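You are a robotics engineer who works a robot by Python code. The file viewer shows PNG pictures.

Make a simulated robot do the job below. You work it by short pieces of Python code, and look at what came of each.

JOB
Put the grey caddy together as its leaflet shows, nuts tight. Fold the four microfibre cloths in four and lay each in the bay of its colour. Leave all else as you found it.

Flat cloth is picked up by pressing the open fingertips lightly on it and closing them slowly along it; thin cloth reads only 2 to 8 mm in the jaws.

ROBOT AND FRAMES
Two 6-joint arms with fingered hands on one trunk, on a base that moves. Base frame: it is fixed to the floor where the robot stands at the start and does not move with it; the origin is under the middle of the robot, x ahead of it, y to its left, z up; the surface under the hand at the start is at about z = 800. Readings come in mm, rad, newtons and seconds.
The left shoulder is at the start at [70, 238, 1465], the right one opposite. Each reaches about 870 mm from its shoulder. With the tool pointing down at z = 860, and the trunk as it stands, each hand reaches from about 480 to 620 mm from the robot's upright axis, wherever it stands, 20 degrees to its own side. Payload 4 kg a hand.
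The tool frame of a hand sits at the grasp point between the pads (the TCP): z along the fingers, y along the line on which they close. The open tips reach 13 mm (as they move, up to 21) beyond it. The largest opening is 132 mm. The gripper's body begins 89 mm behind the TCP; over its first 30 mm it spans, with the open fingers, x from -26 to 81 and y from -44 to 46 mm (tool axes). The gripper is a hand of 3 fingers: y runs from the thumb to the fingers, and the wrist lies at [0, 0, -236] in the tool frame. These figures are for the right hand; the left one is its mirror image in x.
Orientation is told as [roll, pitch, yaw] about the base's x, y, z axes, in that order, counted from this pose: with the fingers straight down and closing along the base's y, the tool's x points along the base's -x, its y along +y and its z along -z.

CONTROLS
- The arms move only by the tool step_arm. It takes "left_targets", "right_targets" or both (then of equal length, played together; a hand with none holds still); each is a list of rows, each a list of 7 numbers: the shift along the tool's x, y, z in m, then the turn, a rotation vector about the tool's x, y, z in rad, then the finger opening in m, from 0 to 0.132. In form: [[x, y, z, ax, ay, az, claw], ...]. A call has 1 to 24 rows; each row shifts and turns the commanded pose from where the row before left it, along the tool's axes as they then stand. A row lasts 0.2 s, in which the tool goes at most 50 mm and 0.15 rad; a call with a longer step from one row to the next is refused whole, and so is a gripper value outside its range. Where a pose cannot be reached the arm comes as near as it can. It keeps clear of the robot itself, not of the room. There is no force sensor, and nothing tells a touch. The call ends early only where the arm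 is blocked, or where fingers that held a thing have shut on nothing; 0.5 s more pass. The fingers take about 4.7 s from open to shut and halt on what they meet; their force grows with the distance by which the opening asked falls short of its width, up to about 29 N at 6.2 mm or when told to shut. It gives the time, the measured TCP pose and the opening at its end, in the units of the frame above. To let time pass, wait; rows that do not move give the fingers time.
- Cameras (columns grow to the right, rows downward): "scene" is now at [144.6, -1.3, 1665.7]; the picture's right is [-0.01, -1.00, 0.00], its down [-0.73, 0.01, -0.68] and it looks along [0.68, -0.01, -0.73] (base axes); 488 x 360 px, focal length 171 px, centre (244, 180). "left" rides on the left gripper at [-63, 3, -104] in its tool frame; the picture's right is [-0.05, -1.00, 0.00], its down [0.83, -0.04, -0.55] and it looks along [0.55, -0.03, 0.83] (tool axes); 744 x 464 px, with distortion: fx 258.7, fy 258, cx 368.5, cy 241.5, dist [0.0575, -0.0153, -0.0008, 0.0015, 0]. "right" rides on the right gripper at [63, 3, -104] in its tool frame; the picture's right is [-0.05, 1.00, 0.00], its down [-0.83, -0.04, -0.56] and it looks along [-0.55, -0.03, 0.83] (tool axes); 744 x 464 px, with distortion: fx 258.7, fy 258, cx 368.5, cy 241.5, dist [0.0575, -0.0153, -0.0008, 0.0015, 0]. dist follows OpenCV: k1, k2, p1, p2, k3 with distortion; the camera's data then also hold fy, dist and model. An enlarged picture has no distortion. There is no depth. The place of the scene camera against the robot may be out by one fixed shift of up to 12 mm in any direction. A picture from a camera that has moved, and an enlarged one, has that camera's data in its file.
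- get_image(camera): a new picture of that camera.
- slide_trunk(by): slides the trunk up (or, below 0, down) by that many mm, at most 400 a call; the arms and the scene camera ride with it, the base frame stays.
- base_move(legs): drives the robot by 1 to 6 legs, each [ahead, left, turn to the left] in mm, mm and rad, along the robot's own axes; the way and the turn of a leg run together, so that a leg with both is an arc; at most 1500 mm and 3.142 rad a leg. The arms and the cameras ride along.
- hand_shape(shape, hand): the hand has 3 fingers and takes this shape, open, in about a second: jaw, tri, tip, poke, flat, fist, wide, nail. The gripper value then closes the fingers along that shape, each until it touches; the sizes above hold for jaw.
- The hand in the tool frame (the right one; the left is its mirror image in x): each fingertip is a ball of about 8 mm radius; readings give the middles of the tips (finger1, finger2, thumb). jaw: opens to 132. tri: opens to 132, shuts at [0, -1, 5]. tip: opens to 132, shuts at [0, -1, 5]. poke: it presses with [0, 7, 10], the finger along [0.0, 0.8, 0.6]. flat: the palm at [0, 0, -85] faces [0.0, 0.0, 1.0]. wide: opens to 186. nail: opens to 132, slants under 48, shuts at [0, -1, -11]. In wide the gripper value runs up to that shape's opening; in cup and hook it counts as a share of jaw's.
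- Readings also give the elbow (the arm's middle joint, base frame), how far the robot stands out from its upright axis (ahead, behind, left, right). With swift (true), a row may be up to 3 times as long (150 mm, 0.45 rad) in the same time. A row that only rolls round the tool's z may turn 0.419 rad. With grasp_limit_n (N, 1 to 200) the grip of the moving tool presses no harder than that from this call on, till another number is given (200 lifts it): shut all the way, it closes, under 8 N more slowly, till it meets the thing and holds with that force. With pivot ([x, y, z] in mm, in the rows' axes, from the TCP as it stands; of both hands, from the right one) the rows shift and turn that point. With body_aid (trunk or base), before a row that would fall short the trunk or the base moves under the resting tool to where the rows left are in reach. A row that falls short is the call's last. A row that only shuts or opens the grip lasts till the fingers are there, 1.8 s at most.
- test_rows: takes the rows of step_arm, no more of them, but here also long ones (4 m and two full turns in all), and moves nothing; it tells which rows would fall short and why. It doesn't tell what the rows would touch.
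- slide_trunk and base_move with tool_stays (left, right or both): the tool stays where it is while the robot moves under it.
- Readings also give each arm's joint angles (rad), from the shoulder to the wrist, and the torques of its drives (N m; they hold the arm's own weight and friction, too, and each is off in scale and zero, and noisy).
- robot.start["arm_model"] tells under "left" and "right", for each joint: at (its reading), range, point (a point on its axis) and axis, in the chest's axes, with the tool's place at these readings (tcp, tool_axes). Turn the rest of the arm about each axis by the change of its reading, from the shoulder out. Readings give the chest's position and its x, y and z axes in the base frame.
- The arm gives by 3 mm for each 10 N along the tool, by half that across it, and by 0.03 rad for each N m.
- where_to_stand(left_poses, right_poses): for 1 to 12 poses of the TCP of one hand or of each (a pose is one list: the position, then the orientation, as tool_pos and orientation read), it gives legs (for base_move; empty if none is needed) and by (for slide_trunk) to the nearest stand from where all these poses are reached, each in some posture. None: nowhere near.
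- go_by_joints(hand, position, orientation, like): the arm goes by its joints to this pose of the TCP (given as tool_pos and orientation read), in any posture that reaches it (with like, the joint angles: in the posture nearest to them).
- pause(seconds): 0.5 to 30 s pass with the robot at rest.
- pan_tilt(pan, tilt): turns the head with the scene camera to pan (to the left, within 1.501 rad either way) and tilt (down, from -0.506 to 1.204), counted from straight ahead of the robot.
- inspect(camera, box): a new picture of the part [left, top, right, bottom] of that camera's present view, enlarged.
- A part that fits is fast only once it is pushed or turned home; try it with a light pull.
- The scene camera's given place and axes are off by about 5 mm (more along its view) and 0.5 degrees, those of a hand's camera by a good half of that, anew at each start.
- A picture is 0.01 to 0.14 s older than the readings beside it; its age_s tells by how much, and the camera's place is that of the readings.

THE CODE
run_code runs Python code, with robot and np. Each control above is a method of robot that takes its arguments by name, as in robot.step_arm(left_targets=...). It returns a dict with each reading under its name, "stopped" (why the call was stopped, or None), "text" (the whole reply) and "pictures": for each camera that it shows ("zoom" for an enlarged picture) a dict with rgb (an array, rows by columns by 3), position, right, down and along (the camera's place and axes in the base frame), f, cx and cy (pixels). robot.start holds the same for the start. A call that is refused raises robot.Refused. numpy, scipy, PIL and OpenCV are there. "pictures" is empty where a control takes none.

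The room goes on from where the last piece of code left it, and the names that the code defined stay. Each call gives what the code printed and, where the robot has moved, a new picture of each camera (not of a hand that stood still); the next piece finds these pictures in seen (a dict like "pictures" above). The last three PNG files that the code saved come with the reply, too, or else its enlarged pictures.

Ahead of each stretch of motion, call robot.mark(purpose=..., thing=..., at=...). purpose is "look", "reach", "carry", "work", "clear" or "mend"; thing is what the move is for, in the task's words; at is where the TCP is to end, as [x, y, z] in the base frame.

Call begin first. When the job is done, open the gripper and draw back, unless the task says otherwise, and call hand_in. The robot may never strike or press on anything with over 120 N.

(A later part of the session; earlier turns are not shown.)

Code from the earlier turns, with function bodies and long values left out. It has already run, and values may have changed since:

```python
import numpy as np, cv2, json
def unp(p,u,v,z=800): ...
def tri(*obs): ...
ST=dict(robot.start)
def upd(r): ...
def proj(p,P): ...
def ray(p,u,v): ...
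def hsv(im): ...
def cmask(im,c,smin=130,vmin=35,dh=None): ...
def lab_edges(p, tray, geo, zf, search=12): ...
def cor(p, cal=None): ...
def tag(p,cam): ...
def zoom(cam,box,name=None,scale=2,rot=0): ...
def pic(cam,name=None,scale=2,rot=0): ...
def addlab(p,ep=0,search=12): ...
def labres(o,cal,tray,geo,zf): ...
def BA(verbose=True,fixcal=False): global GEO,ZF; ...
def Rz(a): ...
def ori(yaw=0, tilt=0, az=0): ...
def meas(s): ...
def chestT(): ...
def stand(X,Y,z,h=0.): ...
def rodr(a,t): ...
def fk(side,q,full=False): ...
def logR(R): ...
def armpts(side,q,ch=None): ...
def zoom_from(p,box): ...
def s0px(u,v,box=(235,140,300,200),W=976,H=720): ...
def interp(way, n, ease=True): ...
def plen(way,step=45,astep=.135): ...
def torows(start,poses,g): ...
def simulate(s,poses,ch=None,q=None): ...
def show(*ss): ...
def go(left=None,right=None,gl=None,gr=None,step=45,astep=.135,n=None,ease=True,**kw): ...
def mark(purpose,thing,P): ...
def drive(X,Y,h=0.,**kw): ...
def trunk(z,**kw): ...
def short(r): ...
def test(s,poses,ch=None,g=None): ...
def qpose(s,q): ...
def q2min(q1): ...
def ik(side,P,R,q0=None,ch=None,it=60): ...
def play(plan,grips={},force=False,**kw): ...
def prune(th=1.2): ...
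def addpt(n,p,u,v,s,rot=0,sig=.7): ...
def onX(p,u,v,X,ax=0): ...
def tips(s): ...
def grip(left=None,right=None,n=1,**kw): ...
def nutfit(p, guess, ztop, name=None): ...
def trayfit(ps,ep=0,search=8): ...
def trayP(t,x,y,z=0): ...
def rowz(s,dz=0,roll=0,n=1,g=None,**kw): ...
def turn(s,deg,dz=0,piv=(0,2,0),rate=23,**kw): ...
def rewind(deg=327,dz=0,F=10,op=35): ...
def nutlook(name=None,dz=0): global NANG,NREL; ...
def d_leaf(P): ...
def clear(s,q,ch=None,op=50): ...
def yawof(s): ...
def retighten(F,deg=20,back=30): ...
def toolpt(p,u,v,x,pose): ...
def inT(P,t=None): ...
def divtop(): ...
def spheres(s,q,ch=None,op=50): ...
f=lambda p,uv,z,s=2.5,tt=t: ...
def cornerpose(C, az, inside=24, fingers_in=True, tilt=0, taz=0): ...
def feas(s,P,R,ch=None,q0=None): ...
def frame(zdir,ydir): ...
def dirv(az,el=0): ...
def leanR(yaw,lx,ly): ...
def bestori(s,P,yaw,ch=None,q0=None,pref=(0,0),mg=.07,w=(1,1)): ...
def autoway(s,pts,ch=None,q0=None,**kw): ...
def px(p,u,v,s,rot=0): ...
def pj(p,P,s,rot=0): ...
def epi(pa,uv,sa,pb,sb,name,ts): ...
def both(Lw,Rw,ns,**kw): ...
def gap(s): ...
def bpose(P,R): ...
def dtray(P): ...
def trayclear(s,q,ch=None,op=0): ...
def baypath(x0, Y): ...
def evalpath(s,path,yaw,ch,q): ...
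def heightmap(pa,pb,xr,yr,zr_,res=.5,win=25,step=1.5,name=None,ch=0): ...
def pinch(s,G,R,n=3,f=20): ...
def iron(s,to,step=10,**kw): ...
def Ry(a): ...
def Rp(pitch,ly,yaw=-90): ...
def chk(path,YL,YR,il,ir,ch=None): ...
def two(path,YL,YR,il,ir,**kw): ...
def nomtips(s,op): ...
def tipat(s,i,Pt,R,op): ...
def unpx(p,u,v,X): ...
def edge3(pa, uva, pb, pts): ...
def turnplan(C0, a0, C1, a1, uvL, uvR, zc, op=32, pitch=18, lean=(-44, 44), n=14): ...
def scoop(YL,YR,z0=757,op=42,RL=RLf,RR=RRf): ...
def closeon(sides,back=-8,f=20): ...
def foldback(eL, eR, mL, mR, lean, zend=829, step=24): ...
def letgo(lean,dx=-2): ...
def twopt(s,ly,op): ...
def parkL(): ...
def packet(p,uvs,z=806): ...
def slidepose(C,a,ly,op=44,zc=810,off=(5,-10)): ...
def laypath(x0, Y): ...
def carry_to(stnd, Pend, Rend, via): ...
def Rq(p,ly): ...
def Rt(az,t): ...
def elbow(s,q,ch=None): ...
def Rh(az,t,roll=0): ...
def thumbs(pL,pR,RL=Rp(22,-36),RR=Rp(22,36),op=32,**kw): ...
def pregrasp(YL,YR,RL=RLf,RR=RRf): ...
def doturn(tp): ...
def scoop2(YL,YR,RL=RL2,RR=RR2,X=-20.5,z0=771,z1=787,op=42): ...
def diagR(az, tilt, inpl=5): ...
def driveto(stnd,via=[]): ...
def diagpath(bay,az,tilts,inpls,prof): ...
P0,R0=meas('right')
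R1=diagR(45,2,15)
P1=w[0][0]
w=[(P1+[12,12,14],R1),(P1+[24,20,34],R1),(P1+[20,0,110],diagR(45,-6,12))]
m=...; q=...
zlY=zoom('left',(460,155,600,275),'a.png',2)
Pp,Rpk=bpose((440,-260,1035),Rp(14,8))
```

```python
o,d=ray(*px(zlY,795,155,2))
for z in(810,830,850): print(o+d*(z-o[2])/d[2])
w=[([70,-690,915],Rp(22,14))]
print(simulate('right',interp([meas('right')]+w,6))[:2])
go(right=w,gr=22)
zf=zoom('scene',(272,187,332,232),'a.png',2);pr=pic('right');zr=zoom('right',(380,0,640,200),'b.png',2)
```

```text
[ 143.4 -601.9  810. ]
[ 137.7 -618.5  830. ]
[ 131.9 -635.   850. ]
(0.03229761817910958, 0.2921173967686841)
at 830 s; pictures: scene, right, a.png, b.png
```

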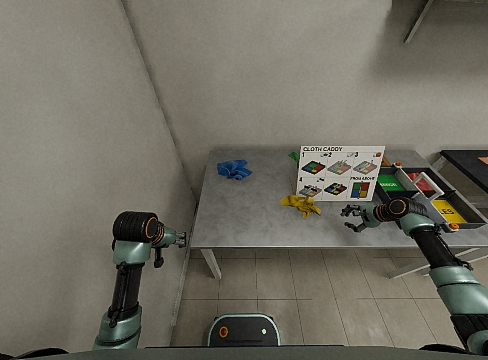

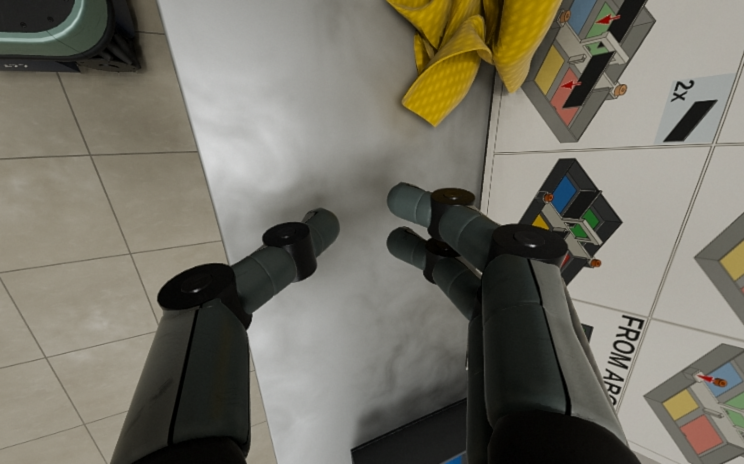

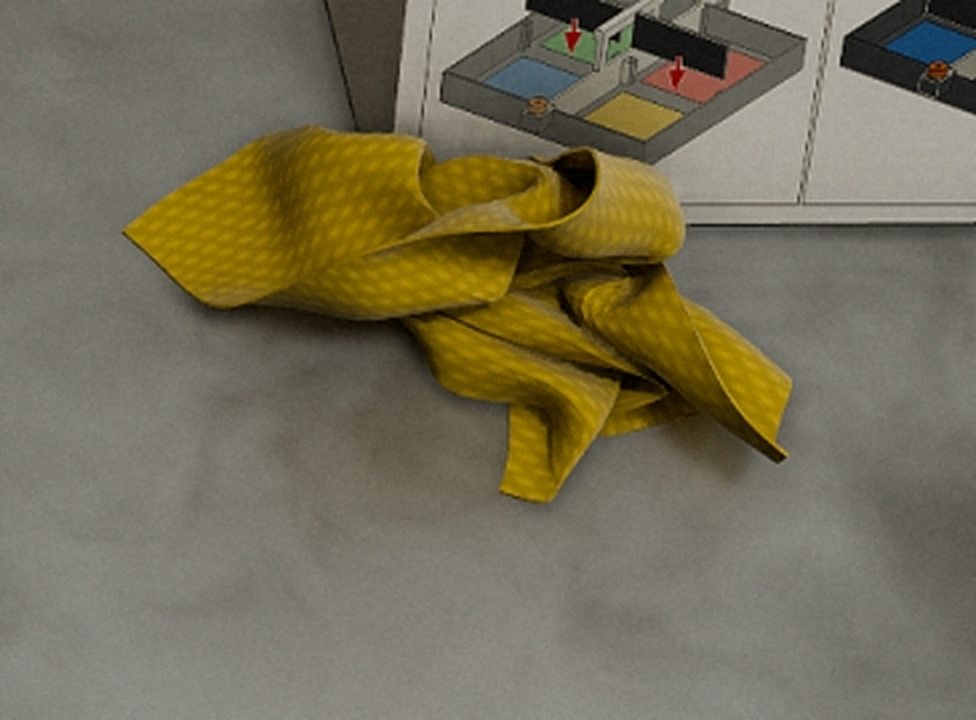

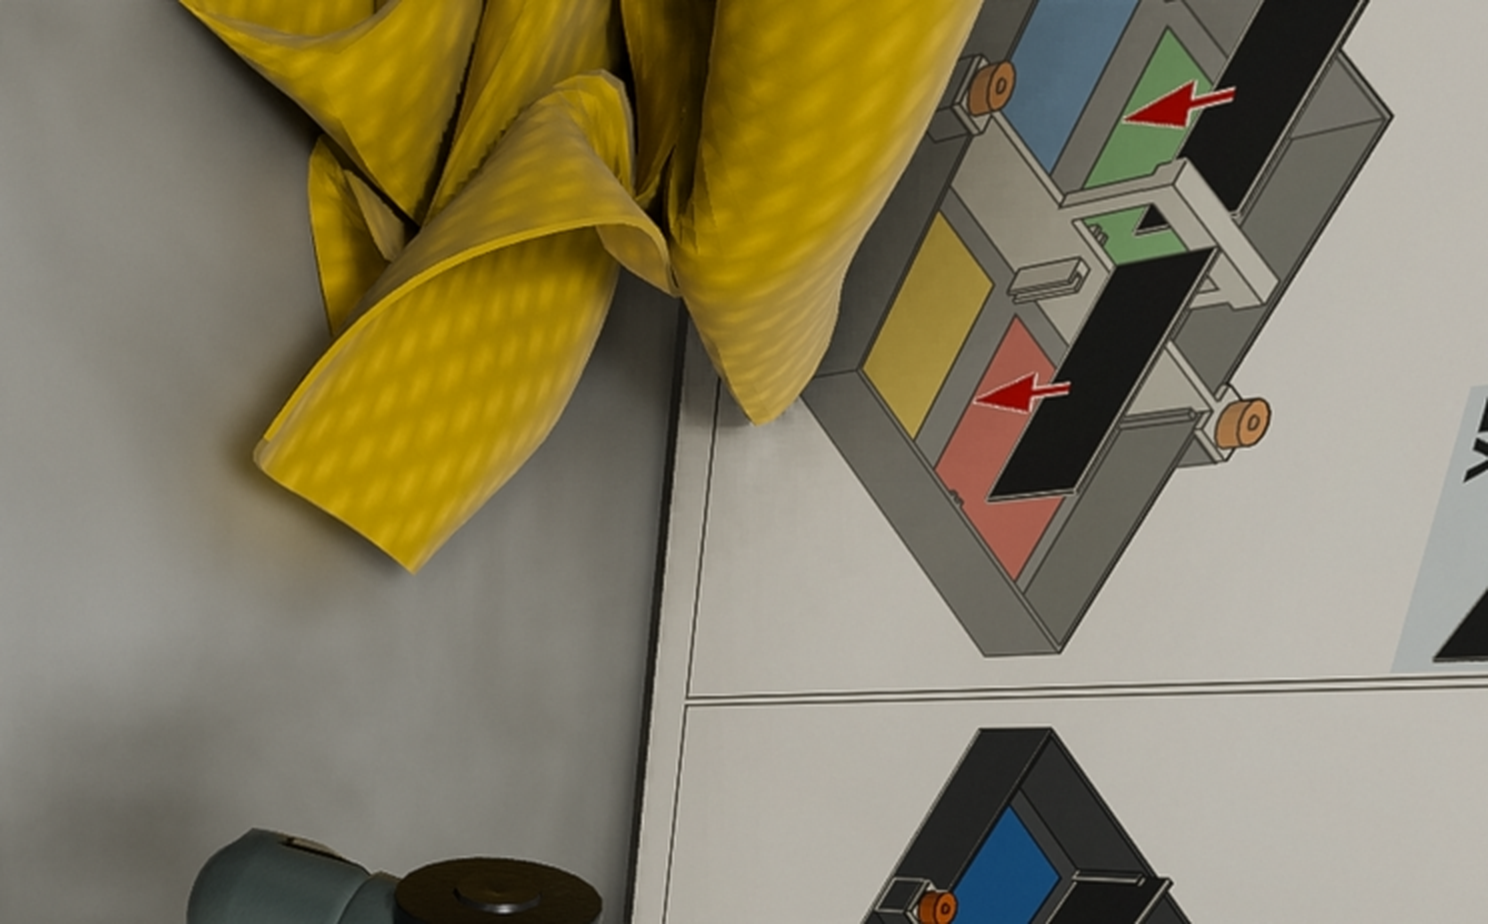

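```python
print('C',tri(px(zr,413,572,2),px(zf,792,378,2),px(zlY,447,247,2)))
print('knee',tri(px(zr,265,440,2),px(zf,780,462,2),px(zlY,795,155,2)))
print('low knee',edge3(zr,(262,470),zlY,[(447,247),(520,232),(620,178),(700,140),(740,134),(795,152)]))
print('edge mid',edge3(zr,(340,522),zlY,[(447,247),(520,232),(620,178),(700,140),(740,134),(795,152)]))
E=[(780,462),(740,410),(705,350),(680,295),(665,265)]
for uv in[(300,395),(350,325),(420,275),(500,238),(600,218)]: print(uv,edge3(zr,uv,zf,E))
print('B',tri(px(zf,501,491,2),px(zlY,1057,262,2)),'A',unp(*px(zf,123,232,2),802))
```

```text
C (array([ 177., -641.,  812.]), [1.5, 1.4, 1.9])
knee (array([ 136.2, -620.3,  830.1]), [1.3, 1.5, 1.8])
low knee (array([ 173.8, -615.2,  758.3]), np.float64(117.8))
edge mid (array([ 188.8, -626.3,  765.4]), np.float64(85.1))
(300, 395) (array([ 179.8, -602. ,  763.9]), np.float64(116.0))
(350, 325) (array([ 187.3, -590.8,  770.8]), np.float64(129.9))
(420, 275) (array([ 197.8, -584. ,  779.4]), np.float64(131.9))
(500, 238) (array([ 209.1, -579.8,  788.8]), np.float64(124.8))
(600, 218) (array([ 222.9, -579.1,  800.1]), np.float64(109.8))
B (array([ 141.7, -540.7,  802.2]), [1.2, 1.2]) A [ 241.1 -433.4  802. ]
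at 830 s; pictures: none, as the robot has not moved
```

```python
def edge3(pa,uva,pb,pts,zr_=(795,1250)):
    o,d=ray(*px(pa,*uva,2));pts=np.array(pts,float);S=np.concatenate([np.linspace(pts[i],pts[i+1],60) for i in range(len(pts)-1)])
    ts=np.arange(40,1300,.5);P=o+ts[:,None]*d;P=P[(P[:,2]>zr_[0])&(P[:,2]<zr_[1])]
    W=pj(pb,P,2);D=np.linalg.norm(W[:,None]-S[None],axis=2).min(1);k=D.argmin();return np.round(P[k],1),round(float(D[k]),1)
for uv in[(262,470),(300,495),(340,522)]: print(uv,edge3(zr,uv,zlY,[(447,247),(520,232),(620,178),(700,140),(740,134),(795,152)]))
for uv in[(300,395),(350,325),(420,275),(500,238),(600,218)]: print(uv,edge3(zr,uv,zf,E))
z2=zoom('right',(385,60,485,140),'a.png',2);z3=zoom('scene',(305,200,329,218),'b.png',2)
```

```text
(262, 470) (array([ 138.8, -624.8,  823.9]), 10.0)
(300, 495) (array([ 147. , -628.2,  821.6]), 0.7)
(340, 522) (array([ 155. , -632.3,  821.2]), 0.3)
(300, 395) (array([ 141.4, -615.6,  831.5]), 0.1)
(350, 325) (array([ 144.6, -608.3,  840.4]), 0.4)
(420, 275) (array([ 153.2, -602.9,  845. ]), 0.5)
(500, 238) (array([ 164.1, -598.8,  848.4]), 0.4)
(600, 218) (array([ 180. , -596. ,  850.1]), 0.4)
at 830 s; pictures: a.png, b.png
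```

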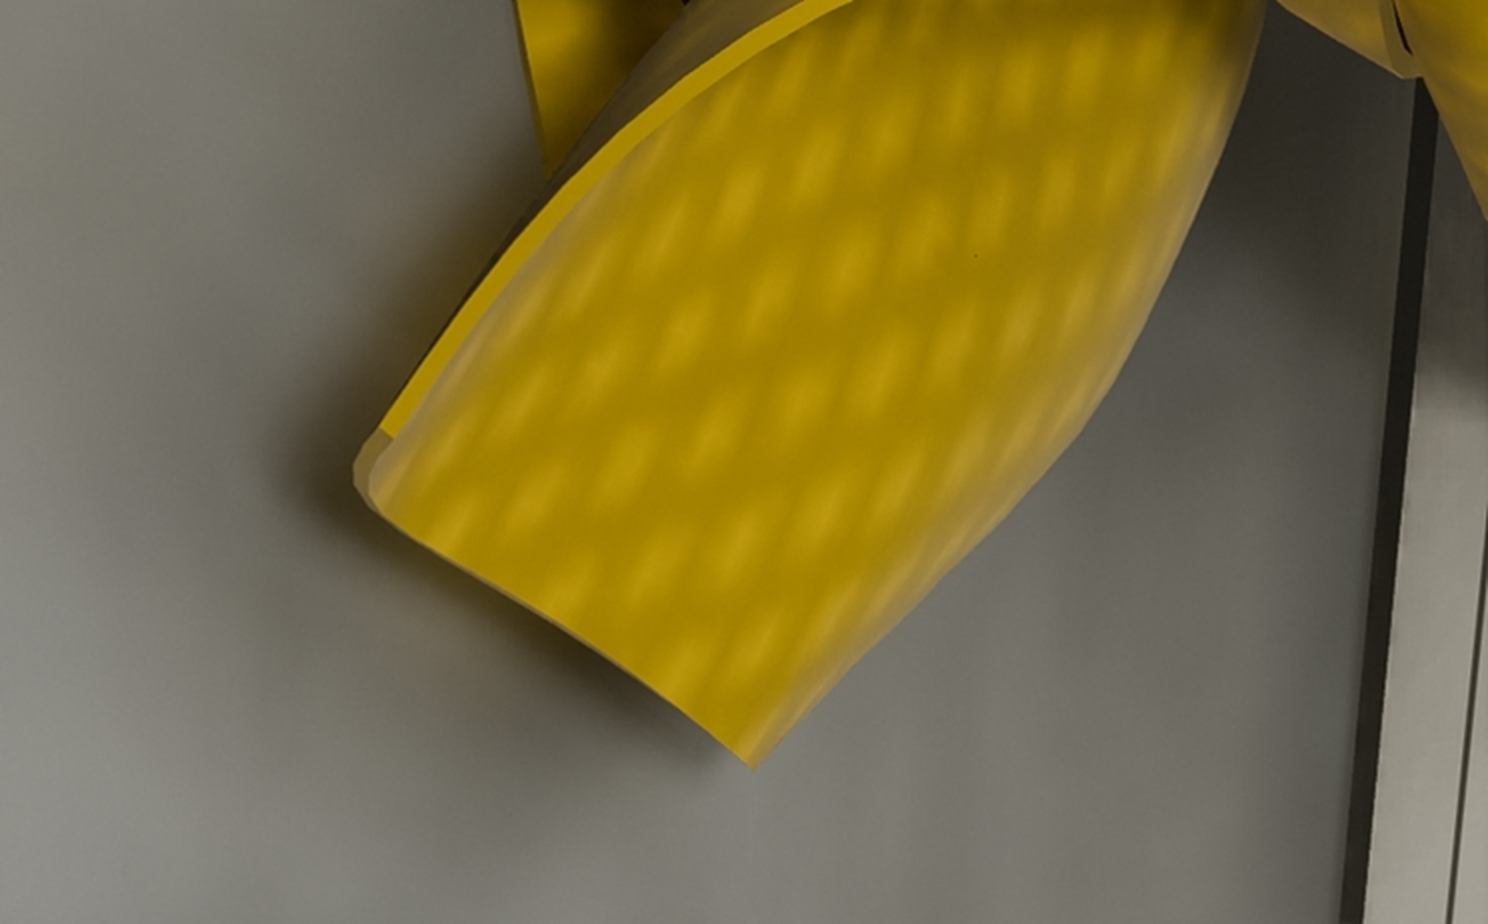

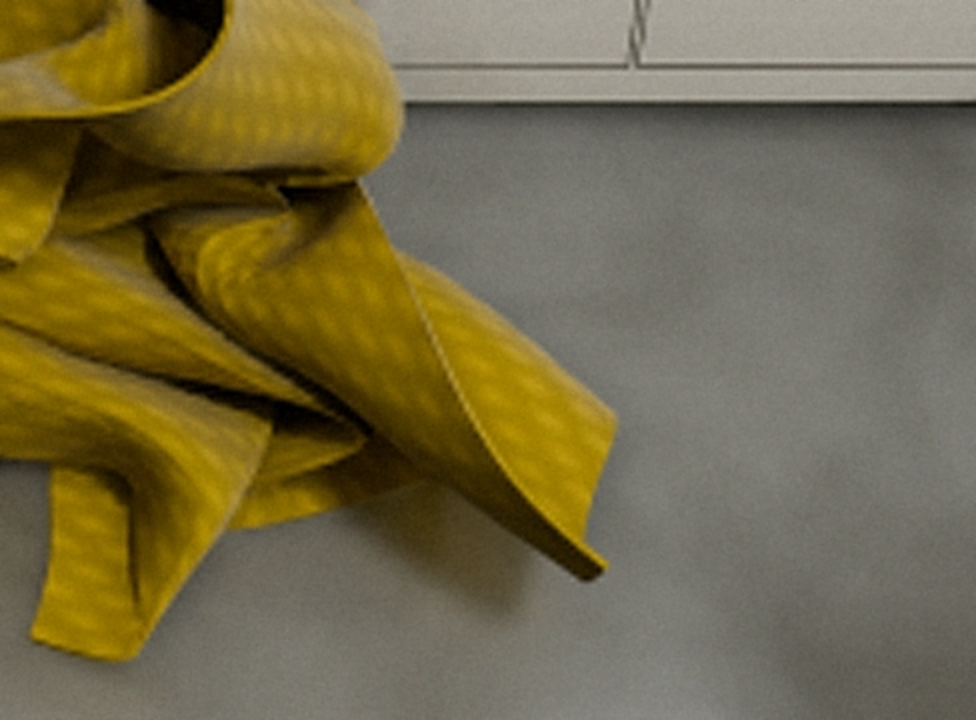

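```python
R=frame((0.625,-0.06,-0.775),(0.35,-0.87,0.35));M=np.array([153,-614,831.]);G=M-5*R[:,2]
w=[(G-R[:,2]*55+[0,-12,0],R),(G-R[:,2]*22,R),(G,R)]
wm,mm,qs=simulate('right',interp([meas('right')]+w,10));print(wm,mm,clear('right',qs[-1],None,22))
mark('reach','corner of the yellow cloth',G)
go(right=w,gr=22,step=25)
print(tips('right'))
zr=zoom('right',(240,110,520,310),'a.png',2);zf=zoom('scene',(292,192,332,222),'b.png',2)
```

```text
0.049062499178083877 0.4508059088688561 leaflet 79 (finger) wall 524 (finger)
[[ 168.7 -626.2  843.8]
 [ 152.2 -636.6  831.1]
 [ 146.4 -598.5  825.1]]
at 834 s; pictures: scene, right, a.png, b.png
```

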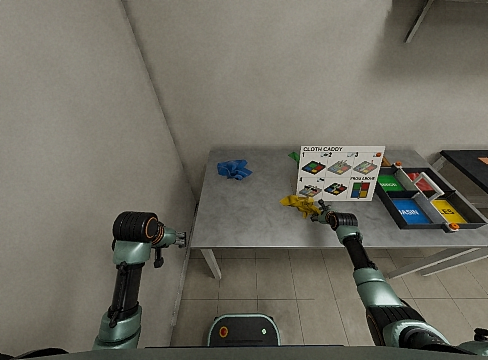

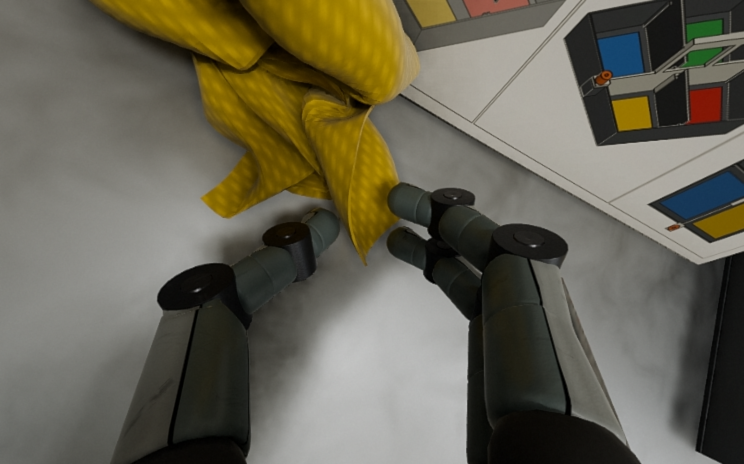

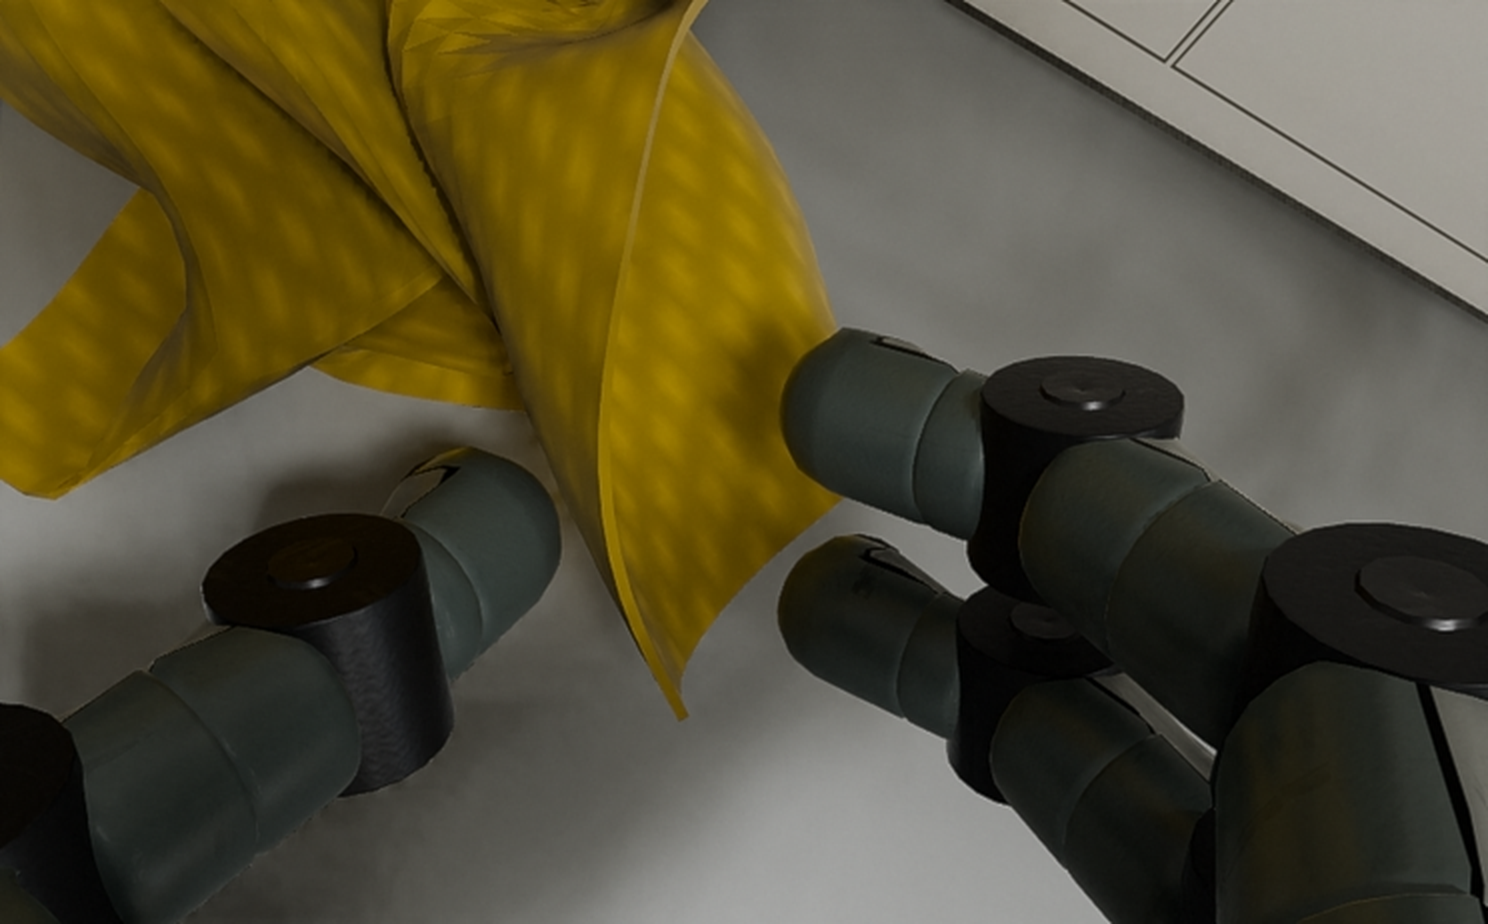

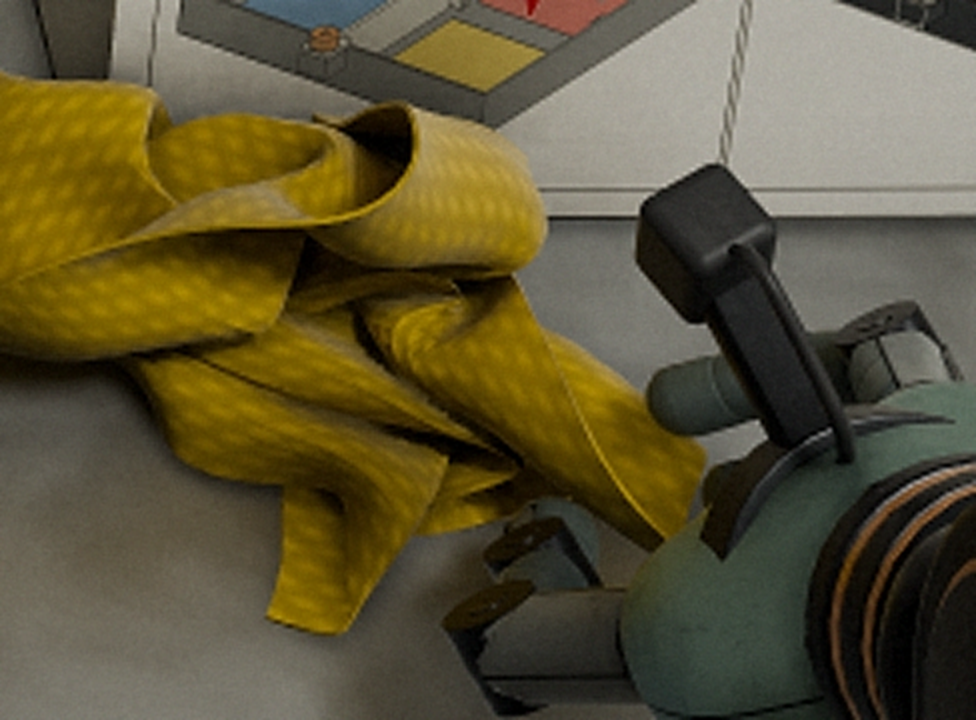

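```python
P0,R0=meas('right')
go(right=[(P0-R0[:,1]*3,R0)],n=4,gr=[18,14,11,8],ease=False)
grip(right=0,grasp_limit_n=20);print(gap('right'))
mark('carry','yellow cloth',[165,-320,1200])
w=[(P0+[-15,15,70],R0),([110,-520,1030],Rp(28,12,-145)),([135,-400,1160],Rp(22,30,-150)),([170,-320,1200],Rp(22,36,-150))]
wm,mm,qs=simulate('right',interp([meas('right')]+w,16));print(wm,mm)
Lw=[([30,-30,1000],leanR(-130,8,-30)),([110,-110,975],Rh(-80,68))]
go(right=w,step=30)
go(left=Lw,gl=26,step=40)
print(gap('right'))
zf=zoom('scene',(215,150,305,225),'a.png',2);pl=pic('left','b.png',2)
```

```text
[17.  15.6 10.4]
0.014886197759495328 0.09504841609785286
[16.6 15.2  9.6]
at 847 s; pictures: scene, right, left, a.png, b.png
```

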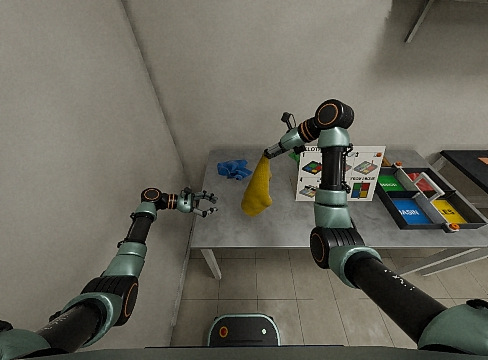

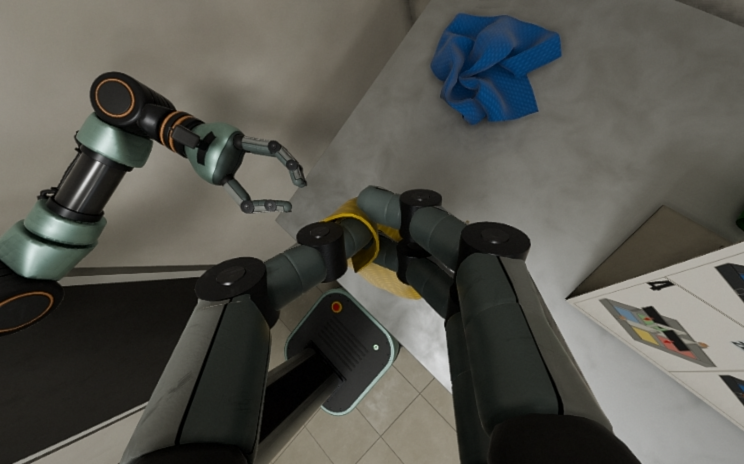

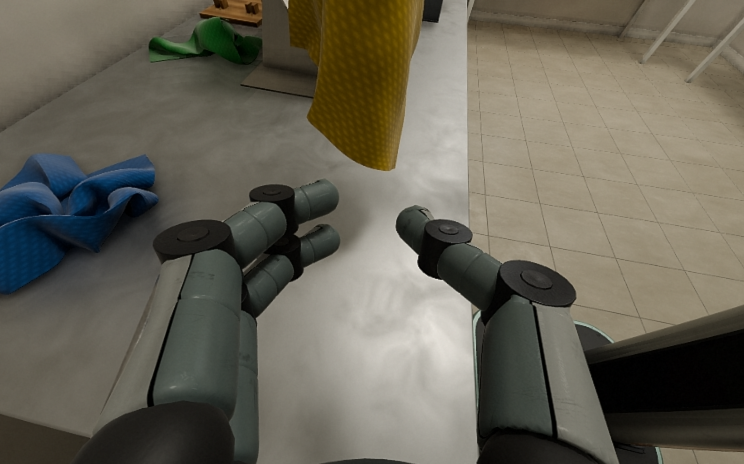

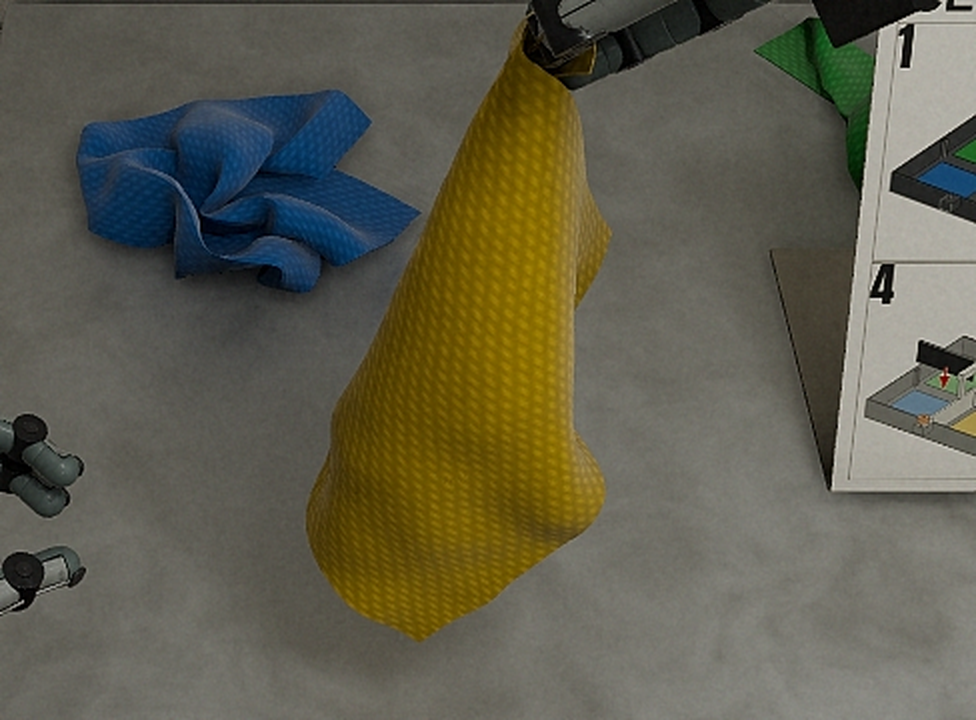

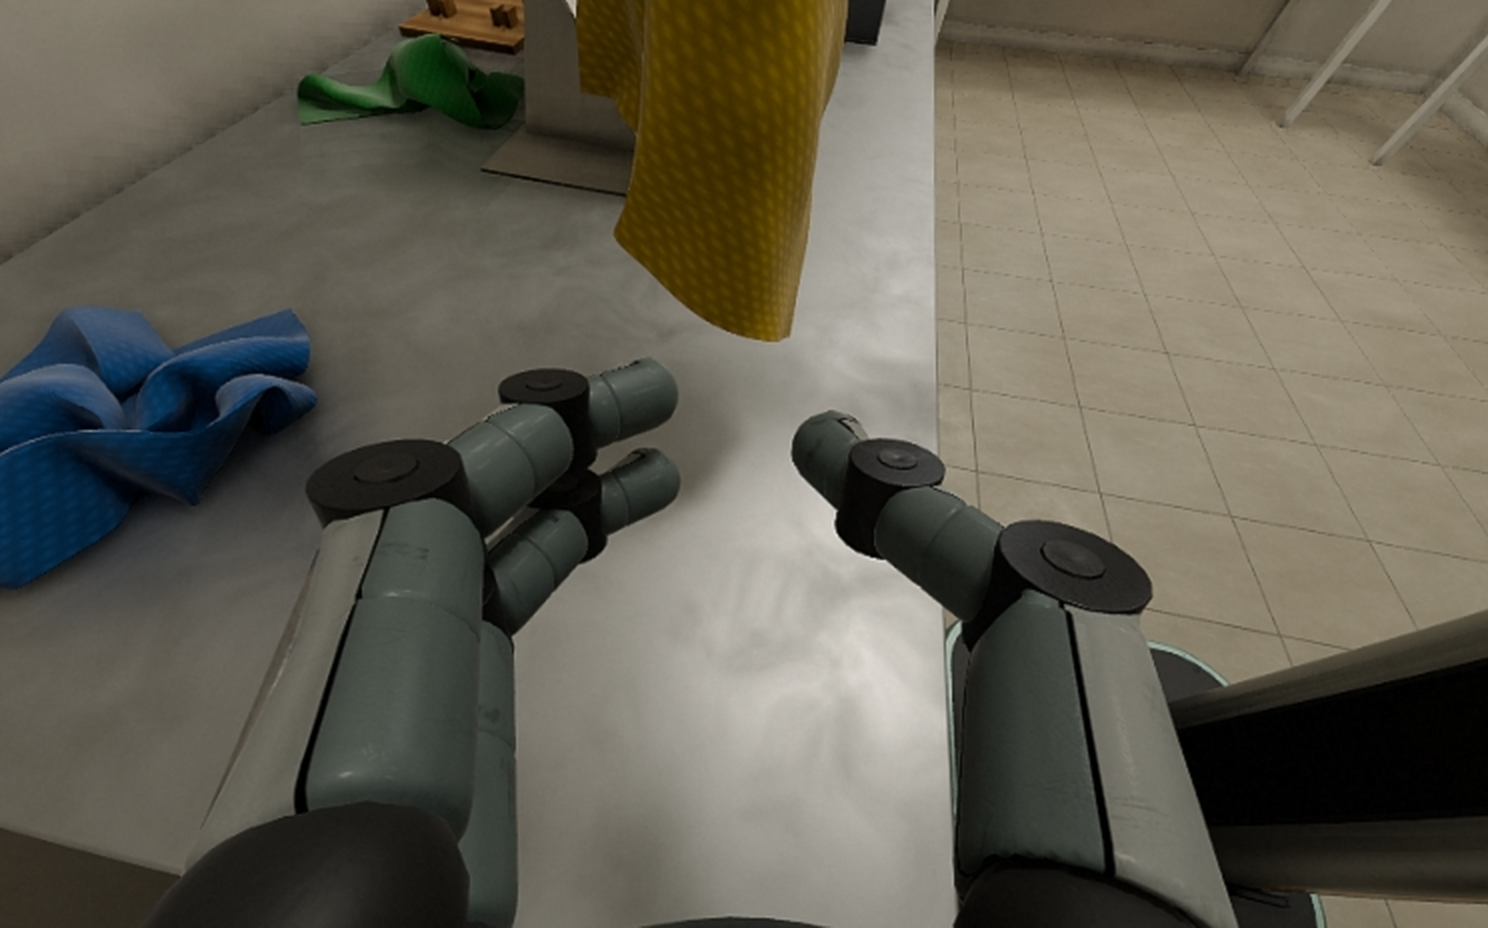

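```python
w=[([165,-320,1200],Rp(18,36,-75))]
print(simulate('right',interp([meas('right')]+w,8))[:2])
mark('reach','second corner of the yellow cloth',w[0][0])
go(right=w,astep=.12)
upd(robot.pause(seconds=0.8))
zf=zoom('scene',(215,150,305,225),'a.png',2);pl=pic('left','b.png',2)
```

```text
(0.0006909333828056631, 0.05817896386796639)
at 851 s; pictures: scene, right, a.png, b.png
```

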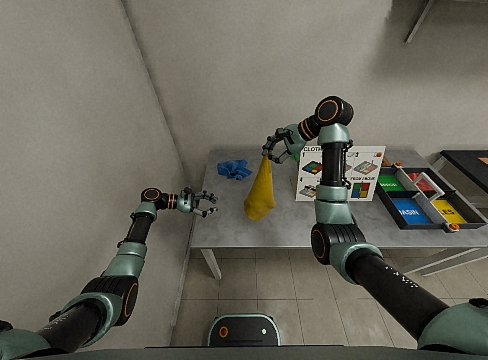

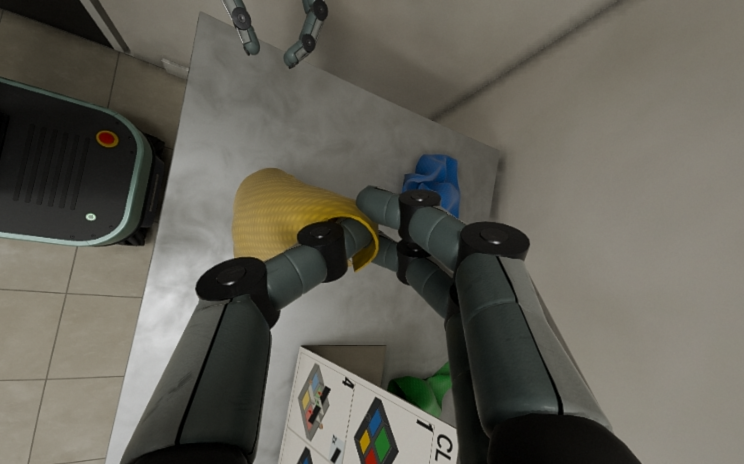

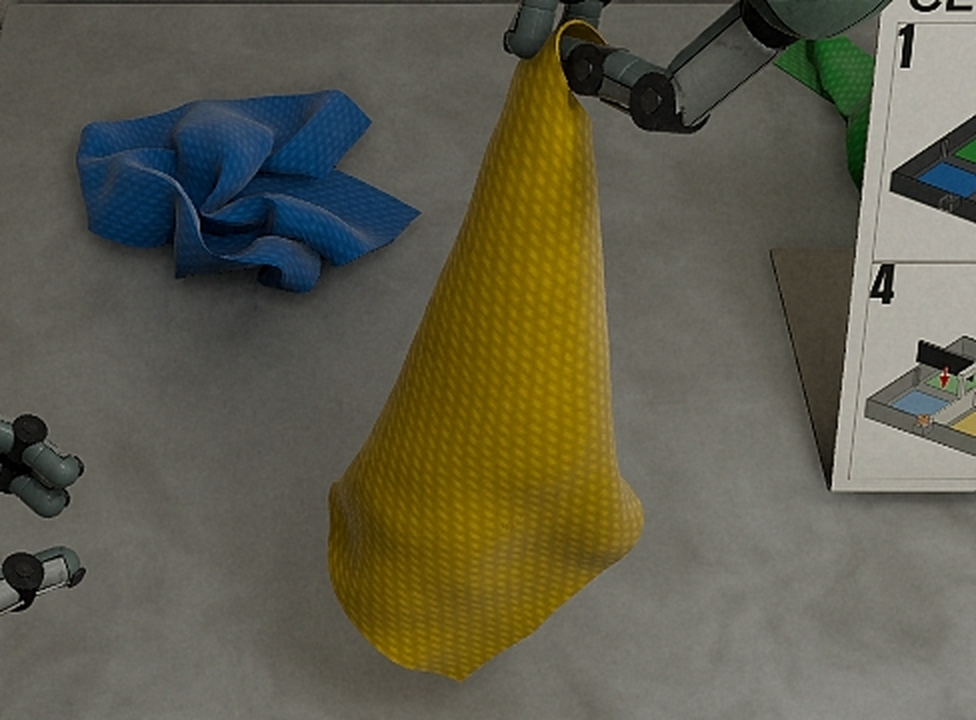

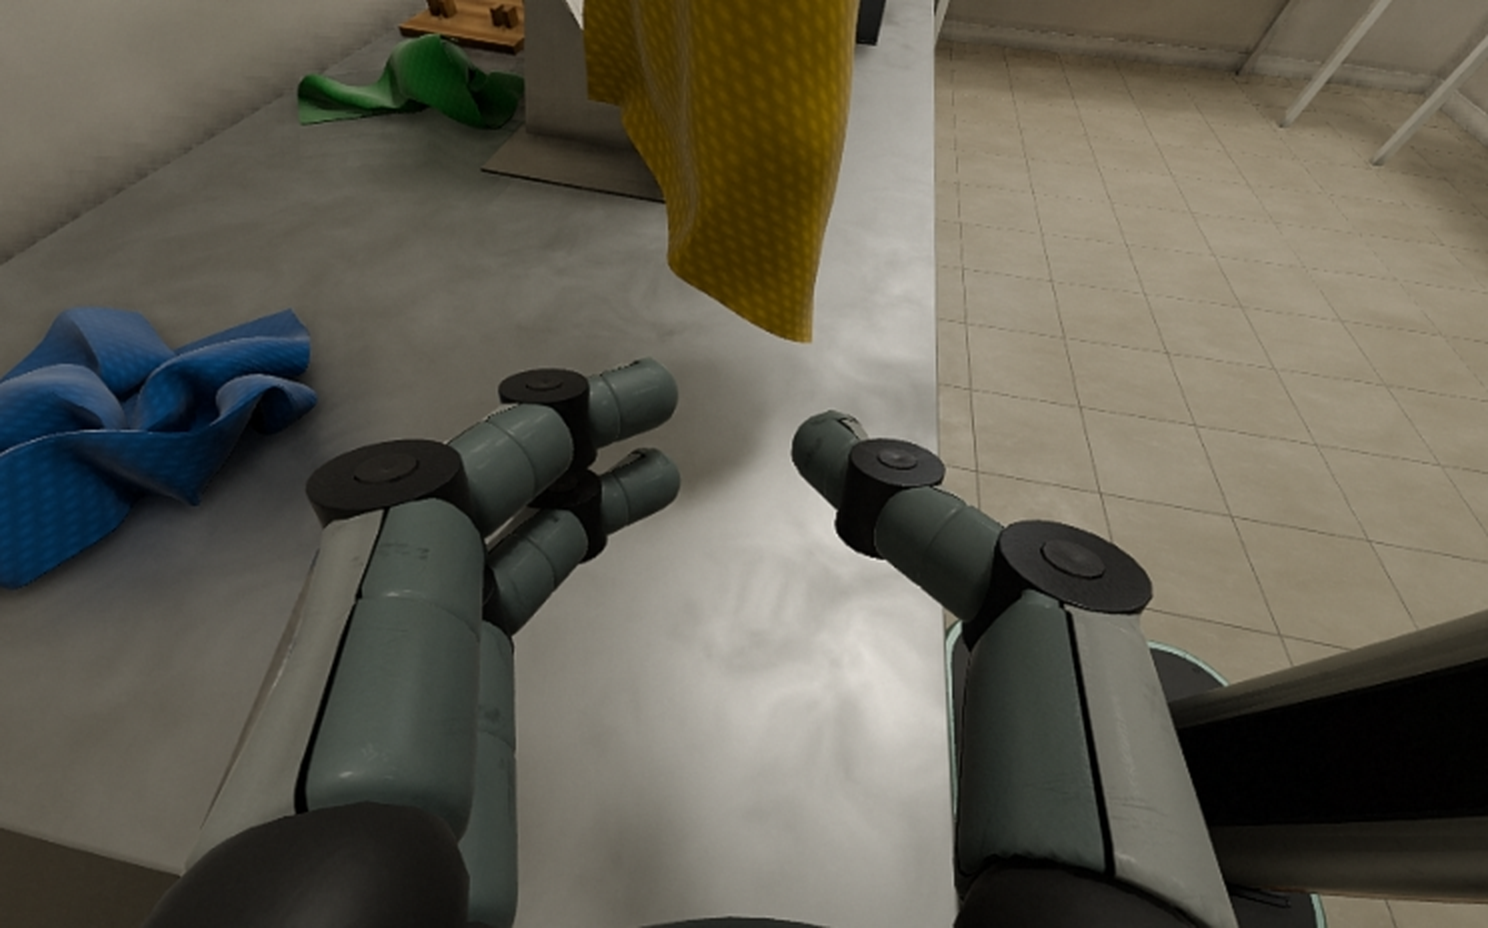

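```python
P0=meas('right')[0];print(P0,'bottom',tri(px(zf,462,680,2),px(pl,810,342,2)))
o,d=ray(*px(pl,588,98,2))
for t in range(220,380,25):
    P=o+d*t;print(np.round(P),round(np.linalg.norm(P-P0)),pj(zf,P,2))
zl=zoom('left',(270,0,450,140),'a.png',2);zr=zoom('right',(220,150,420,310),'b.png',2)
```

```text
[ 165.4 -319.3 1199.7] bottom (array([  95.3, -299.6,  852.7]), [1.6, 1.6])
[ 184. -227.  993.] 227 [[313. 365.]]
[ 193. -249.  984.] 228 [[358. 361.]]
[ 202. -270.  976.] 232 [[403. 357.]]
[ 212. -292.  967.] 239 [[445. 353.]]
[ 221. -313.  959.] 248 [[487. 349.]]
[ 231. -335.  950.] 259 [[527. 346.]]
[ 240. -356.  941.] 272 [[566. 342.]]
at 852 s; pictures: a.png, b.png
```

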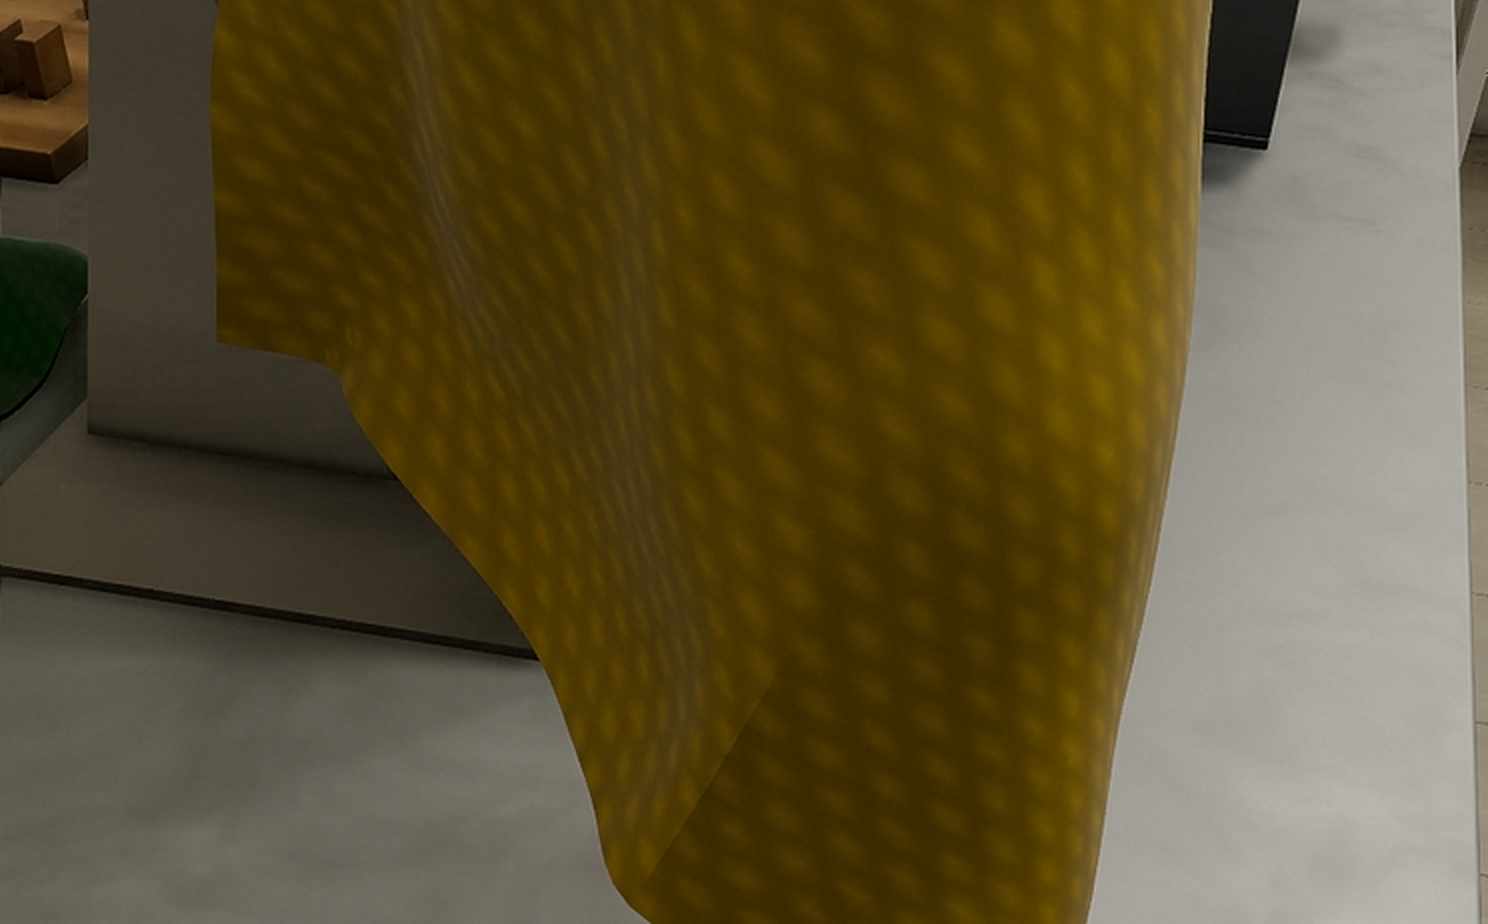

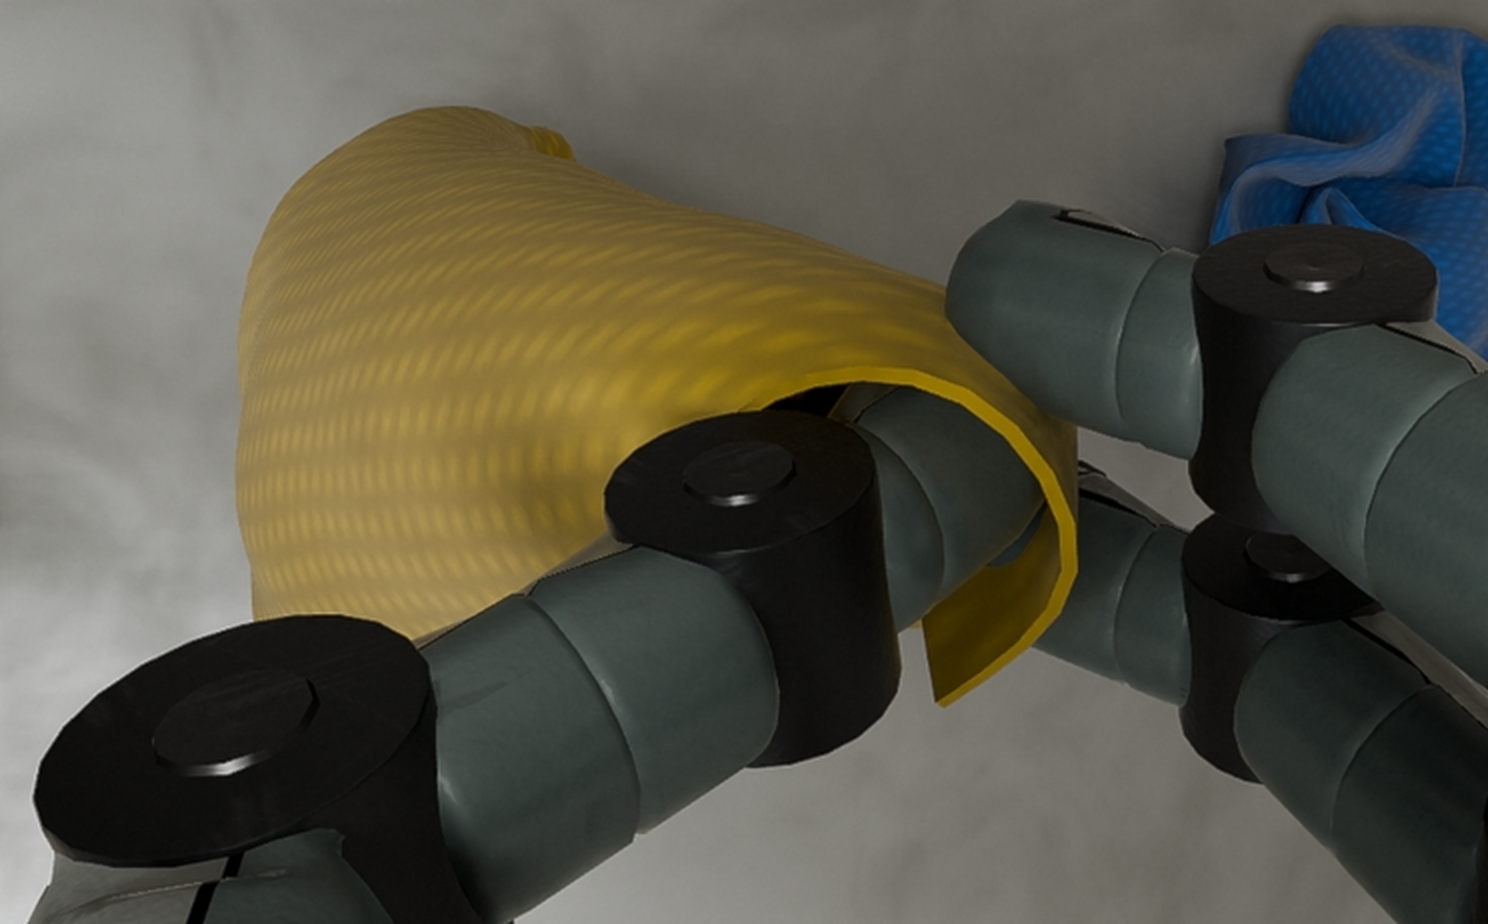

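```python
for X,Y in((20,-320),(20,-280),(-20,-300),(50,-290)):
    print('R',X,Y,[(p,l,round(feas('right',[X,Y,1200],Rp(p,l,-75),None,ST['right_joint angles'])[0],2)) for p,l in((18,36),(22,42),(25,48),(18,52))])
    print('   L',[(az,t,round(feas('left',[X+48,Y-3,970],Rh(az,t),None,ST['left_joint angles'])[0],2)) for az in(-95,-105,-115) for t in(60,72)])
```

```text
R 20 -320 [(18, 36, -0.72), (22, 42, -0.01), (25, 48, 0.18), (18, 52, 0.19)]
   L [(-95, 60, -0.36), (-95, 72, 0.0), (-105, 60, -0.01), (-105, 72, 0.07), (-115, 60, 0.05), (-115, 72, -0.17)]
R 20 -280 [(18, 36, -1.04), (22, 42, -0.4), (25, 48, 0.04), (18, 52, 0.07)]
   L [(-95, 60, 0.01), (-95, 72, 0.07), (-105, 60, 0.05), (-105, 72, 0.12), (-115, 60, 0.1), (-115, 72, -0.12)]
R -20 -300 [(18, 36, -1.16), (22, 42, -0.47), (25, 48, 0.08), (18, 52, 0.12)]
   L [(-95, 60, -0.42), (-95, 72, -0.01), (-105, 60, -0.23), (-105, 72, 0.02), (-115, 60, -0.01), (-115, 72, 0.07)]
R 50 -290 [(18, 36, -0.69), (22, 42, -0.14), (25, 48, 0.11), (18, 52, 0.11)]
   L [(-95, 60, 0.04), (-95, 72, 0.1), (-105, 60, 0.09), (-105, 72, -0.04), (-115, 60, -0.1), (-115, 72, -0.33)]
at 852 s; pictures: none, as the robot has not moved
```

```python
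Rl=Rh(-108,68)
go(right=[([25,-295,1200],Rp(22,48,-75))],left=[([120,-170,990],Rl)],step=25)
upd(robot.pause(seconds=0.8))
zf=zoom('scene',(215,175,305,250),'a.png',2);pl=pic('left','b.png',2)
```

```text
Traceback (most recent call last):
  File "code356", line 3, in <module>
    go(right=[([25,-295,1200],Rp(22,48,-75))],left=[([120,-170,990],Rl)],step=25)
    ~~^^^^^^^^^^^^^^^^^^^^^^^^^^^^^^^^^^^^^^^^^^^^^^^^^^^^^^^^^^^^^^^^^^^^^^^^^^^
  File "code17", line 48, in go
    return play({s:interp(w,N,ease) for s,w in ways.items()},dict(left=gl,right=gr),**kw)
  File "code20", line 27, in play
    if t: raise Exception(f'{s} path out of reach ({w:.0f}): {t}')
          ^^^^^^^^^^^^^^^^^^^^^^^^^^^^^^^^^^^^^^^^^^^^^^^^^^^^^^^^
Exception: left path out of reach (8): row 7 (row 7: the arm is stretched; short by 4.0 mm and 0.035 rad; the last pose is in reach with the trunk moved by -150.0 mm; with body_aid the robot looks for a place from which the rows are in reach)
at 852 s; pictures: scene
```

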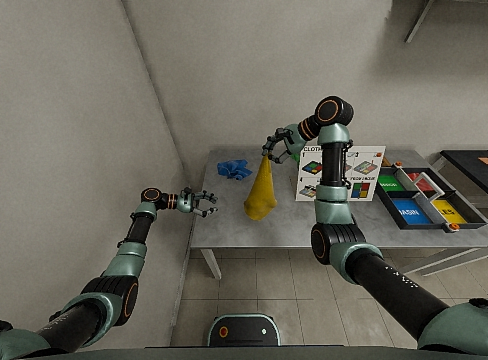

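```python
Rl=Rh(-104,66)
go(right=[([20,-295,1200],Rp(22,48,-75))],left=[([100,-175,990],Rl)],step=25)
upd(robot.pause(seconds=0.8))
zf=zoom('scene',(215,175,305,250),'a.png',2);pl=pic('left','b.png',2)
```

```text
at 855 s; pictures: scene, right, left, a.png, b.png
```

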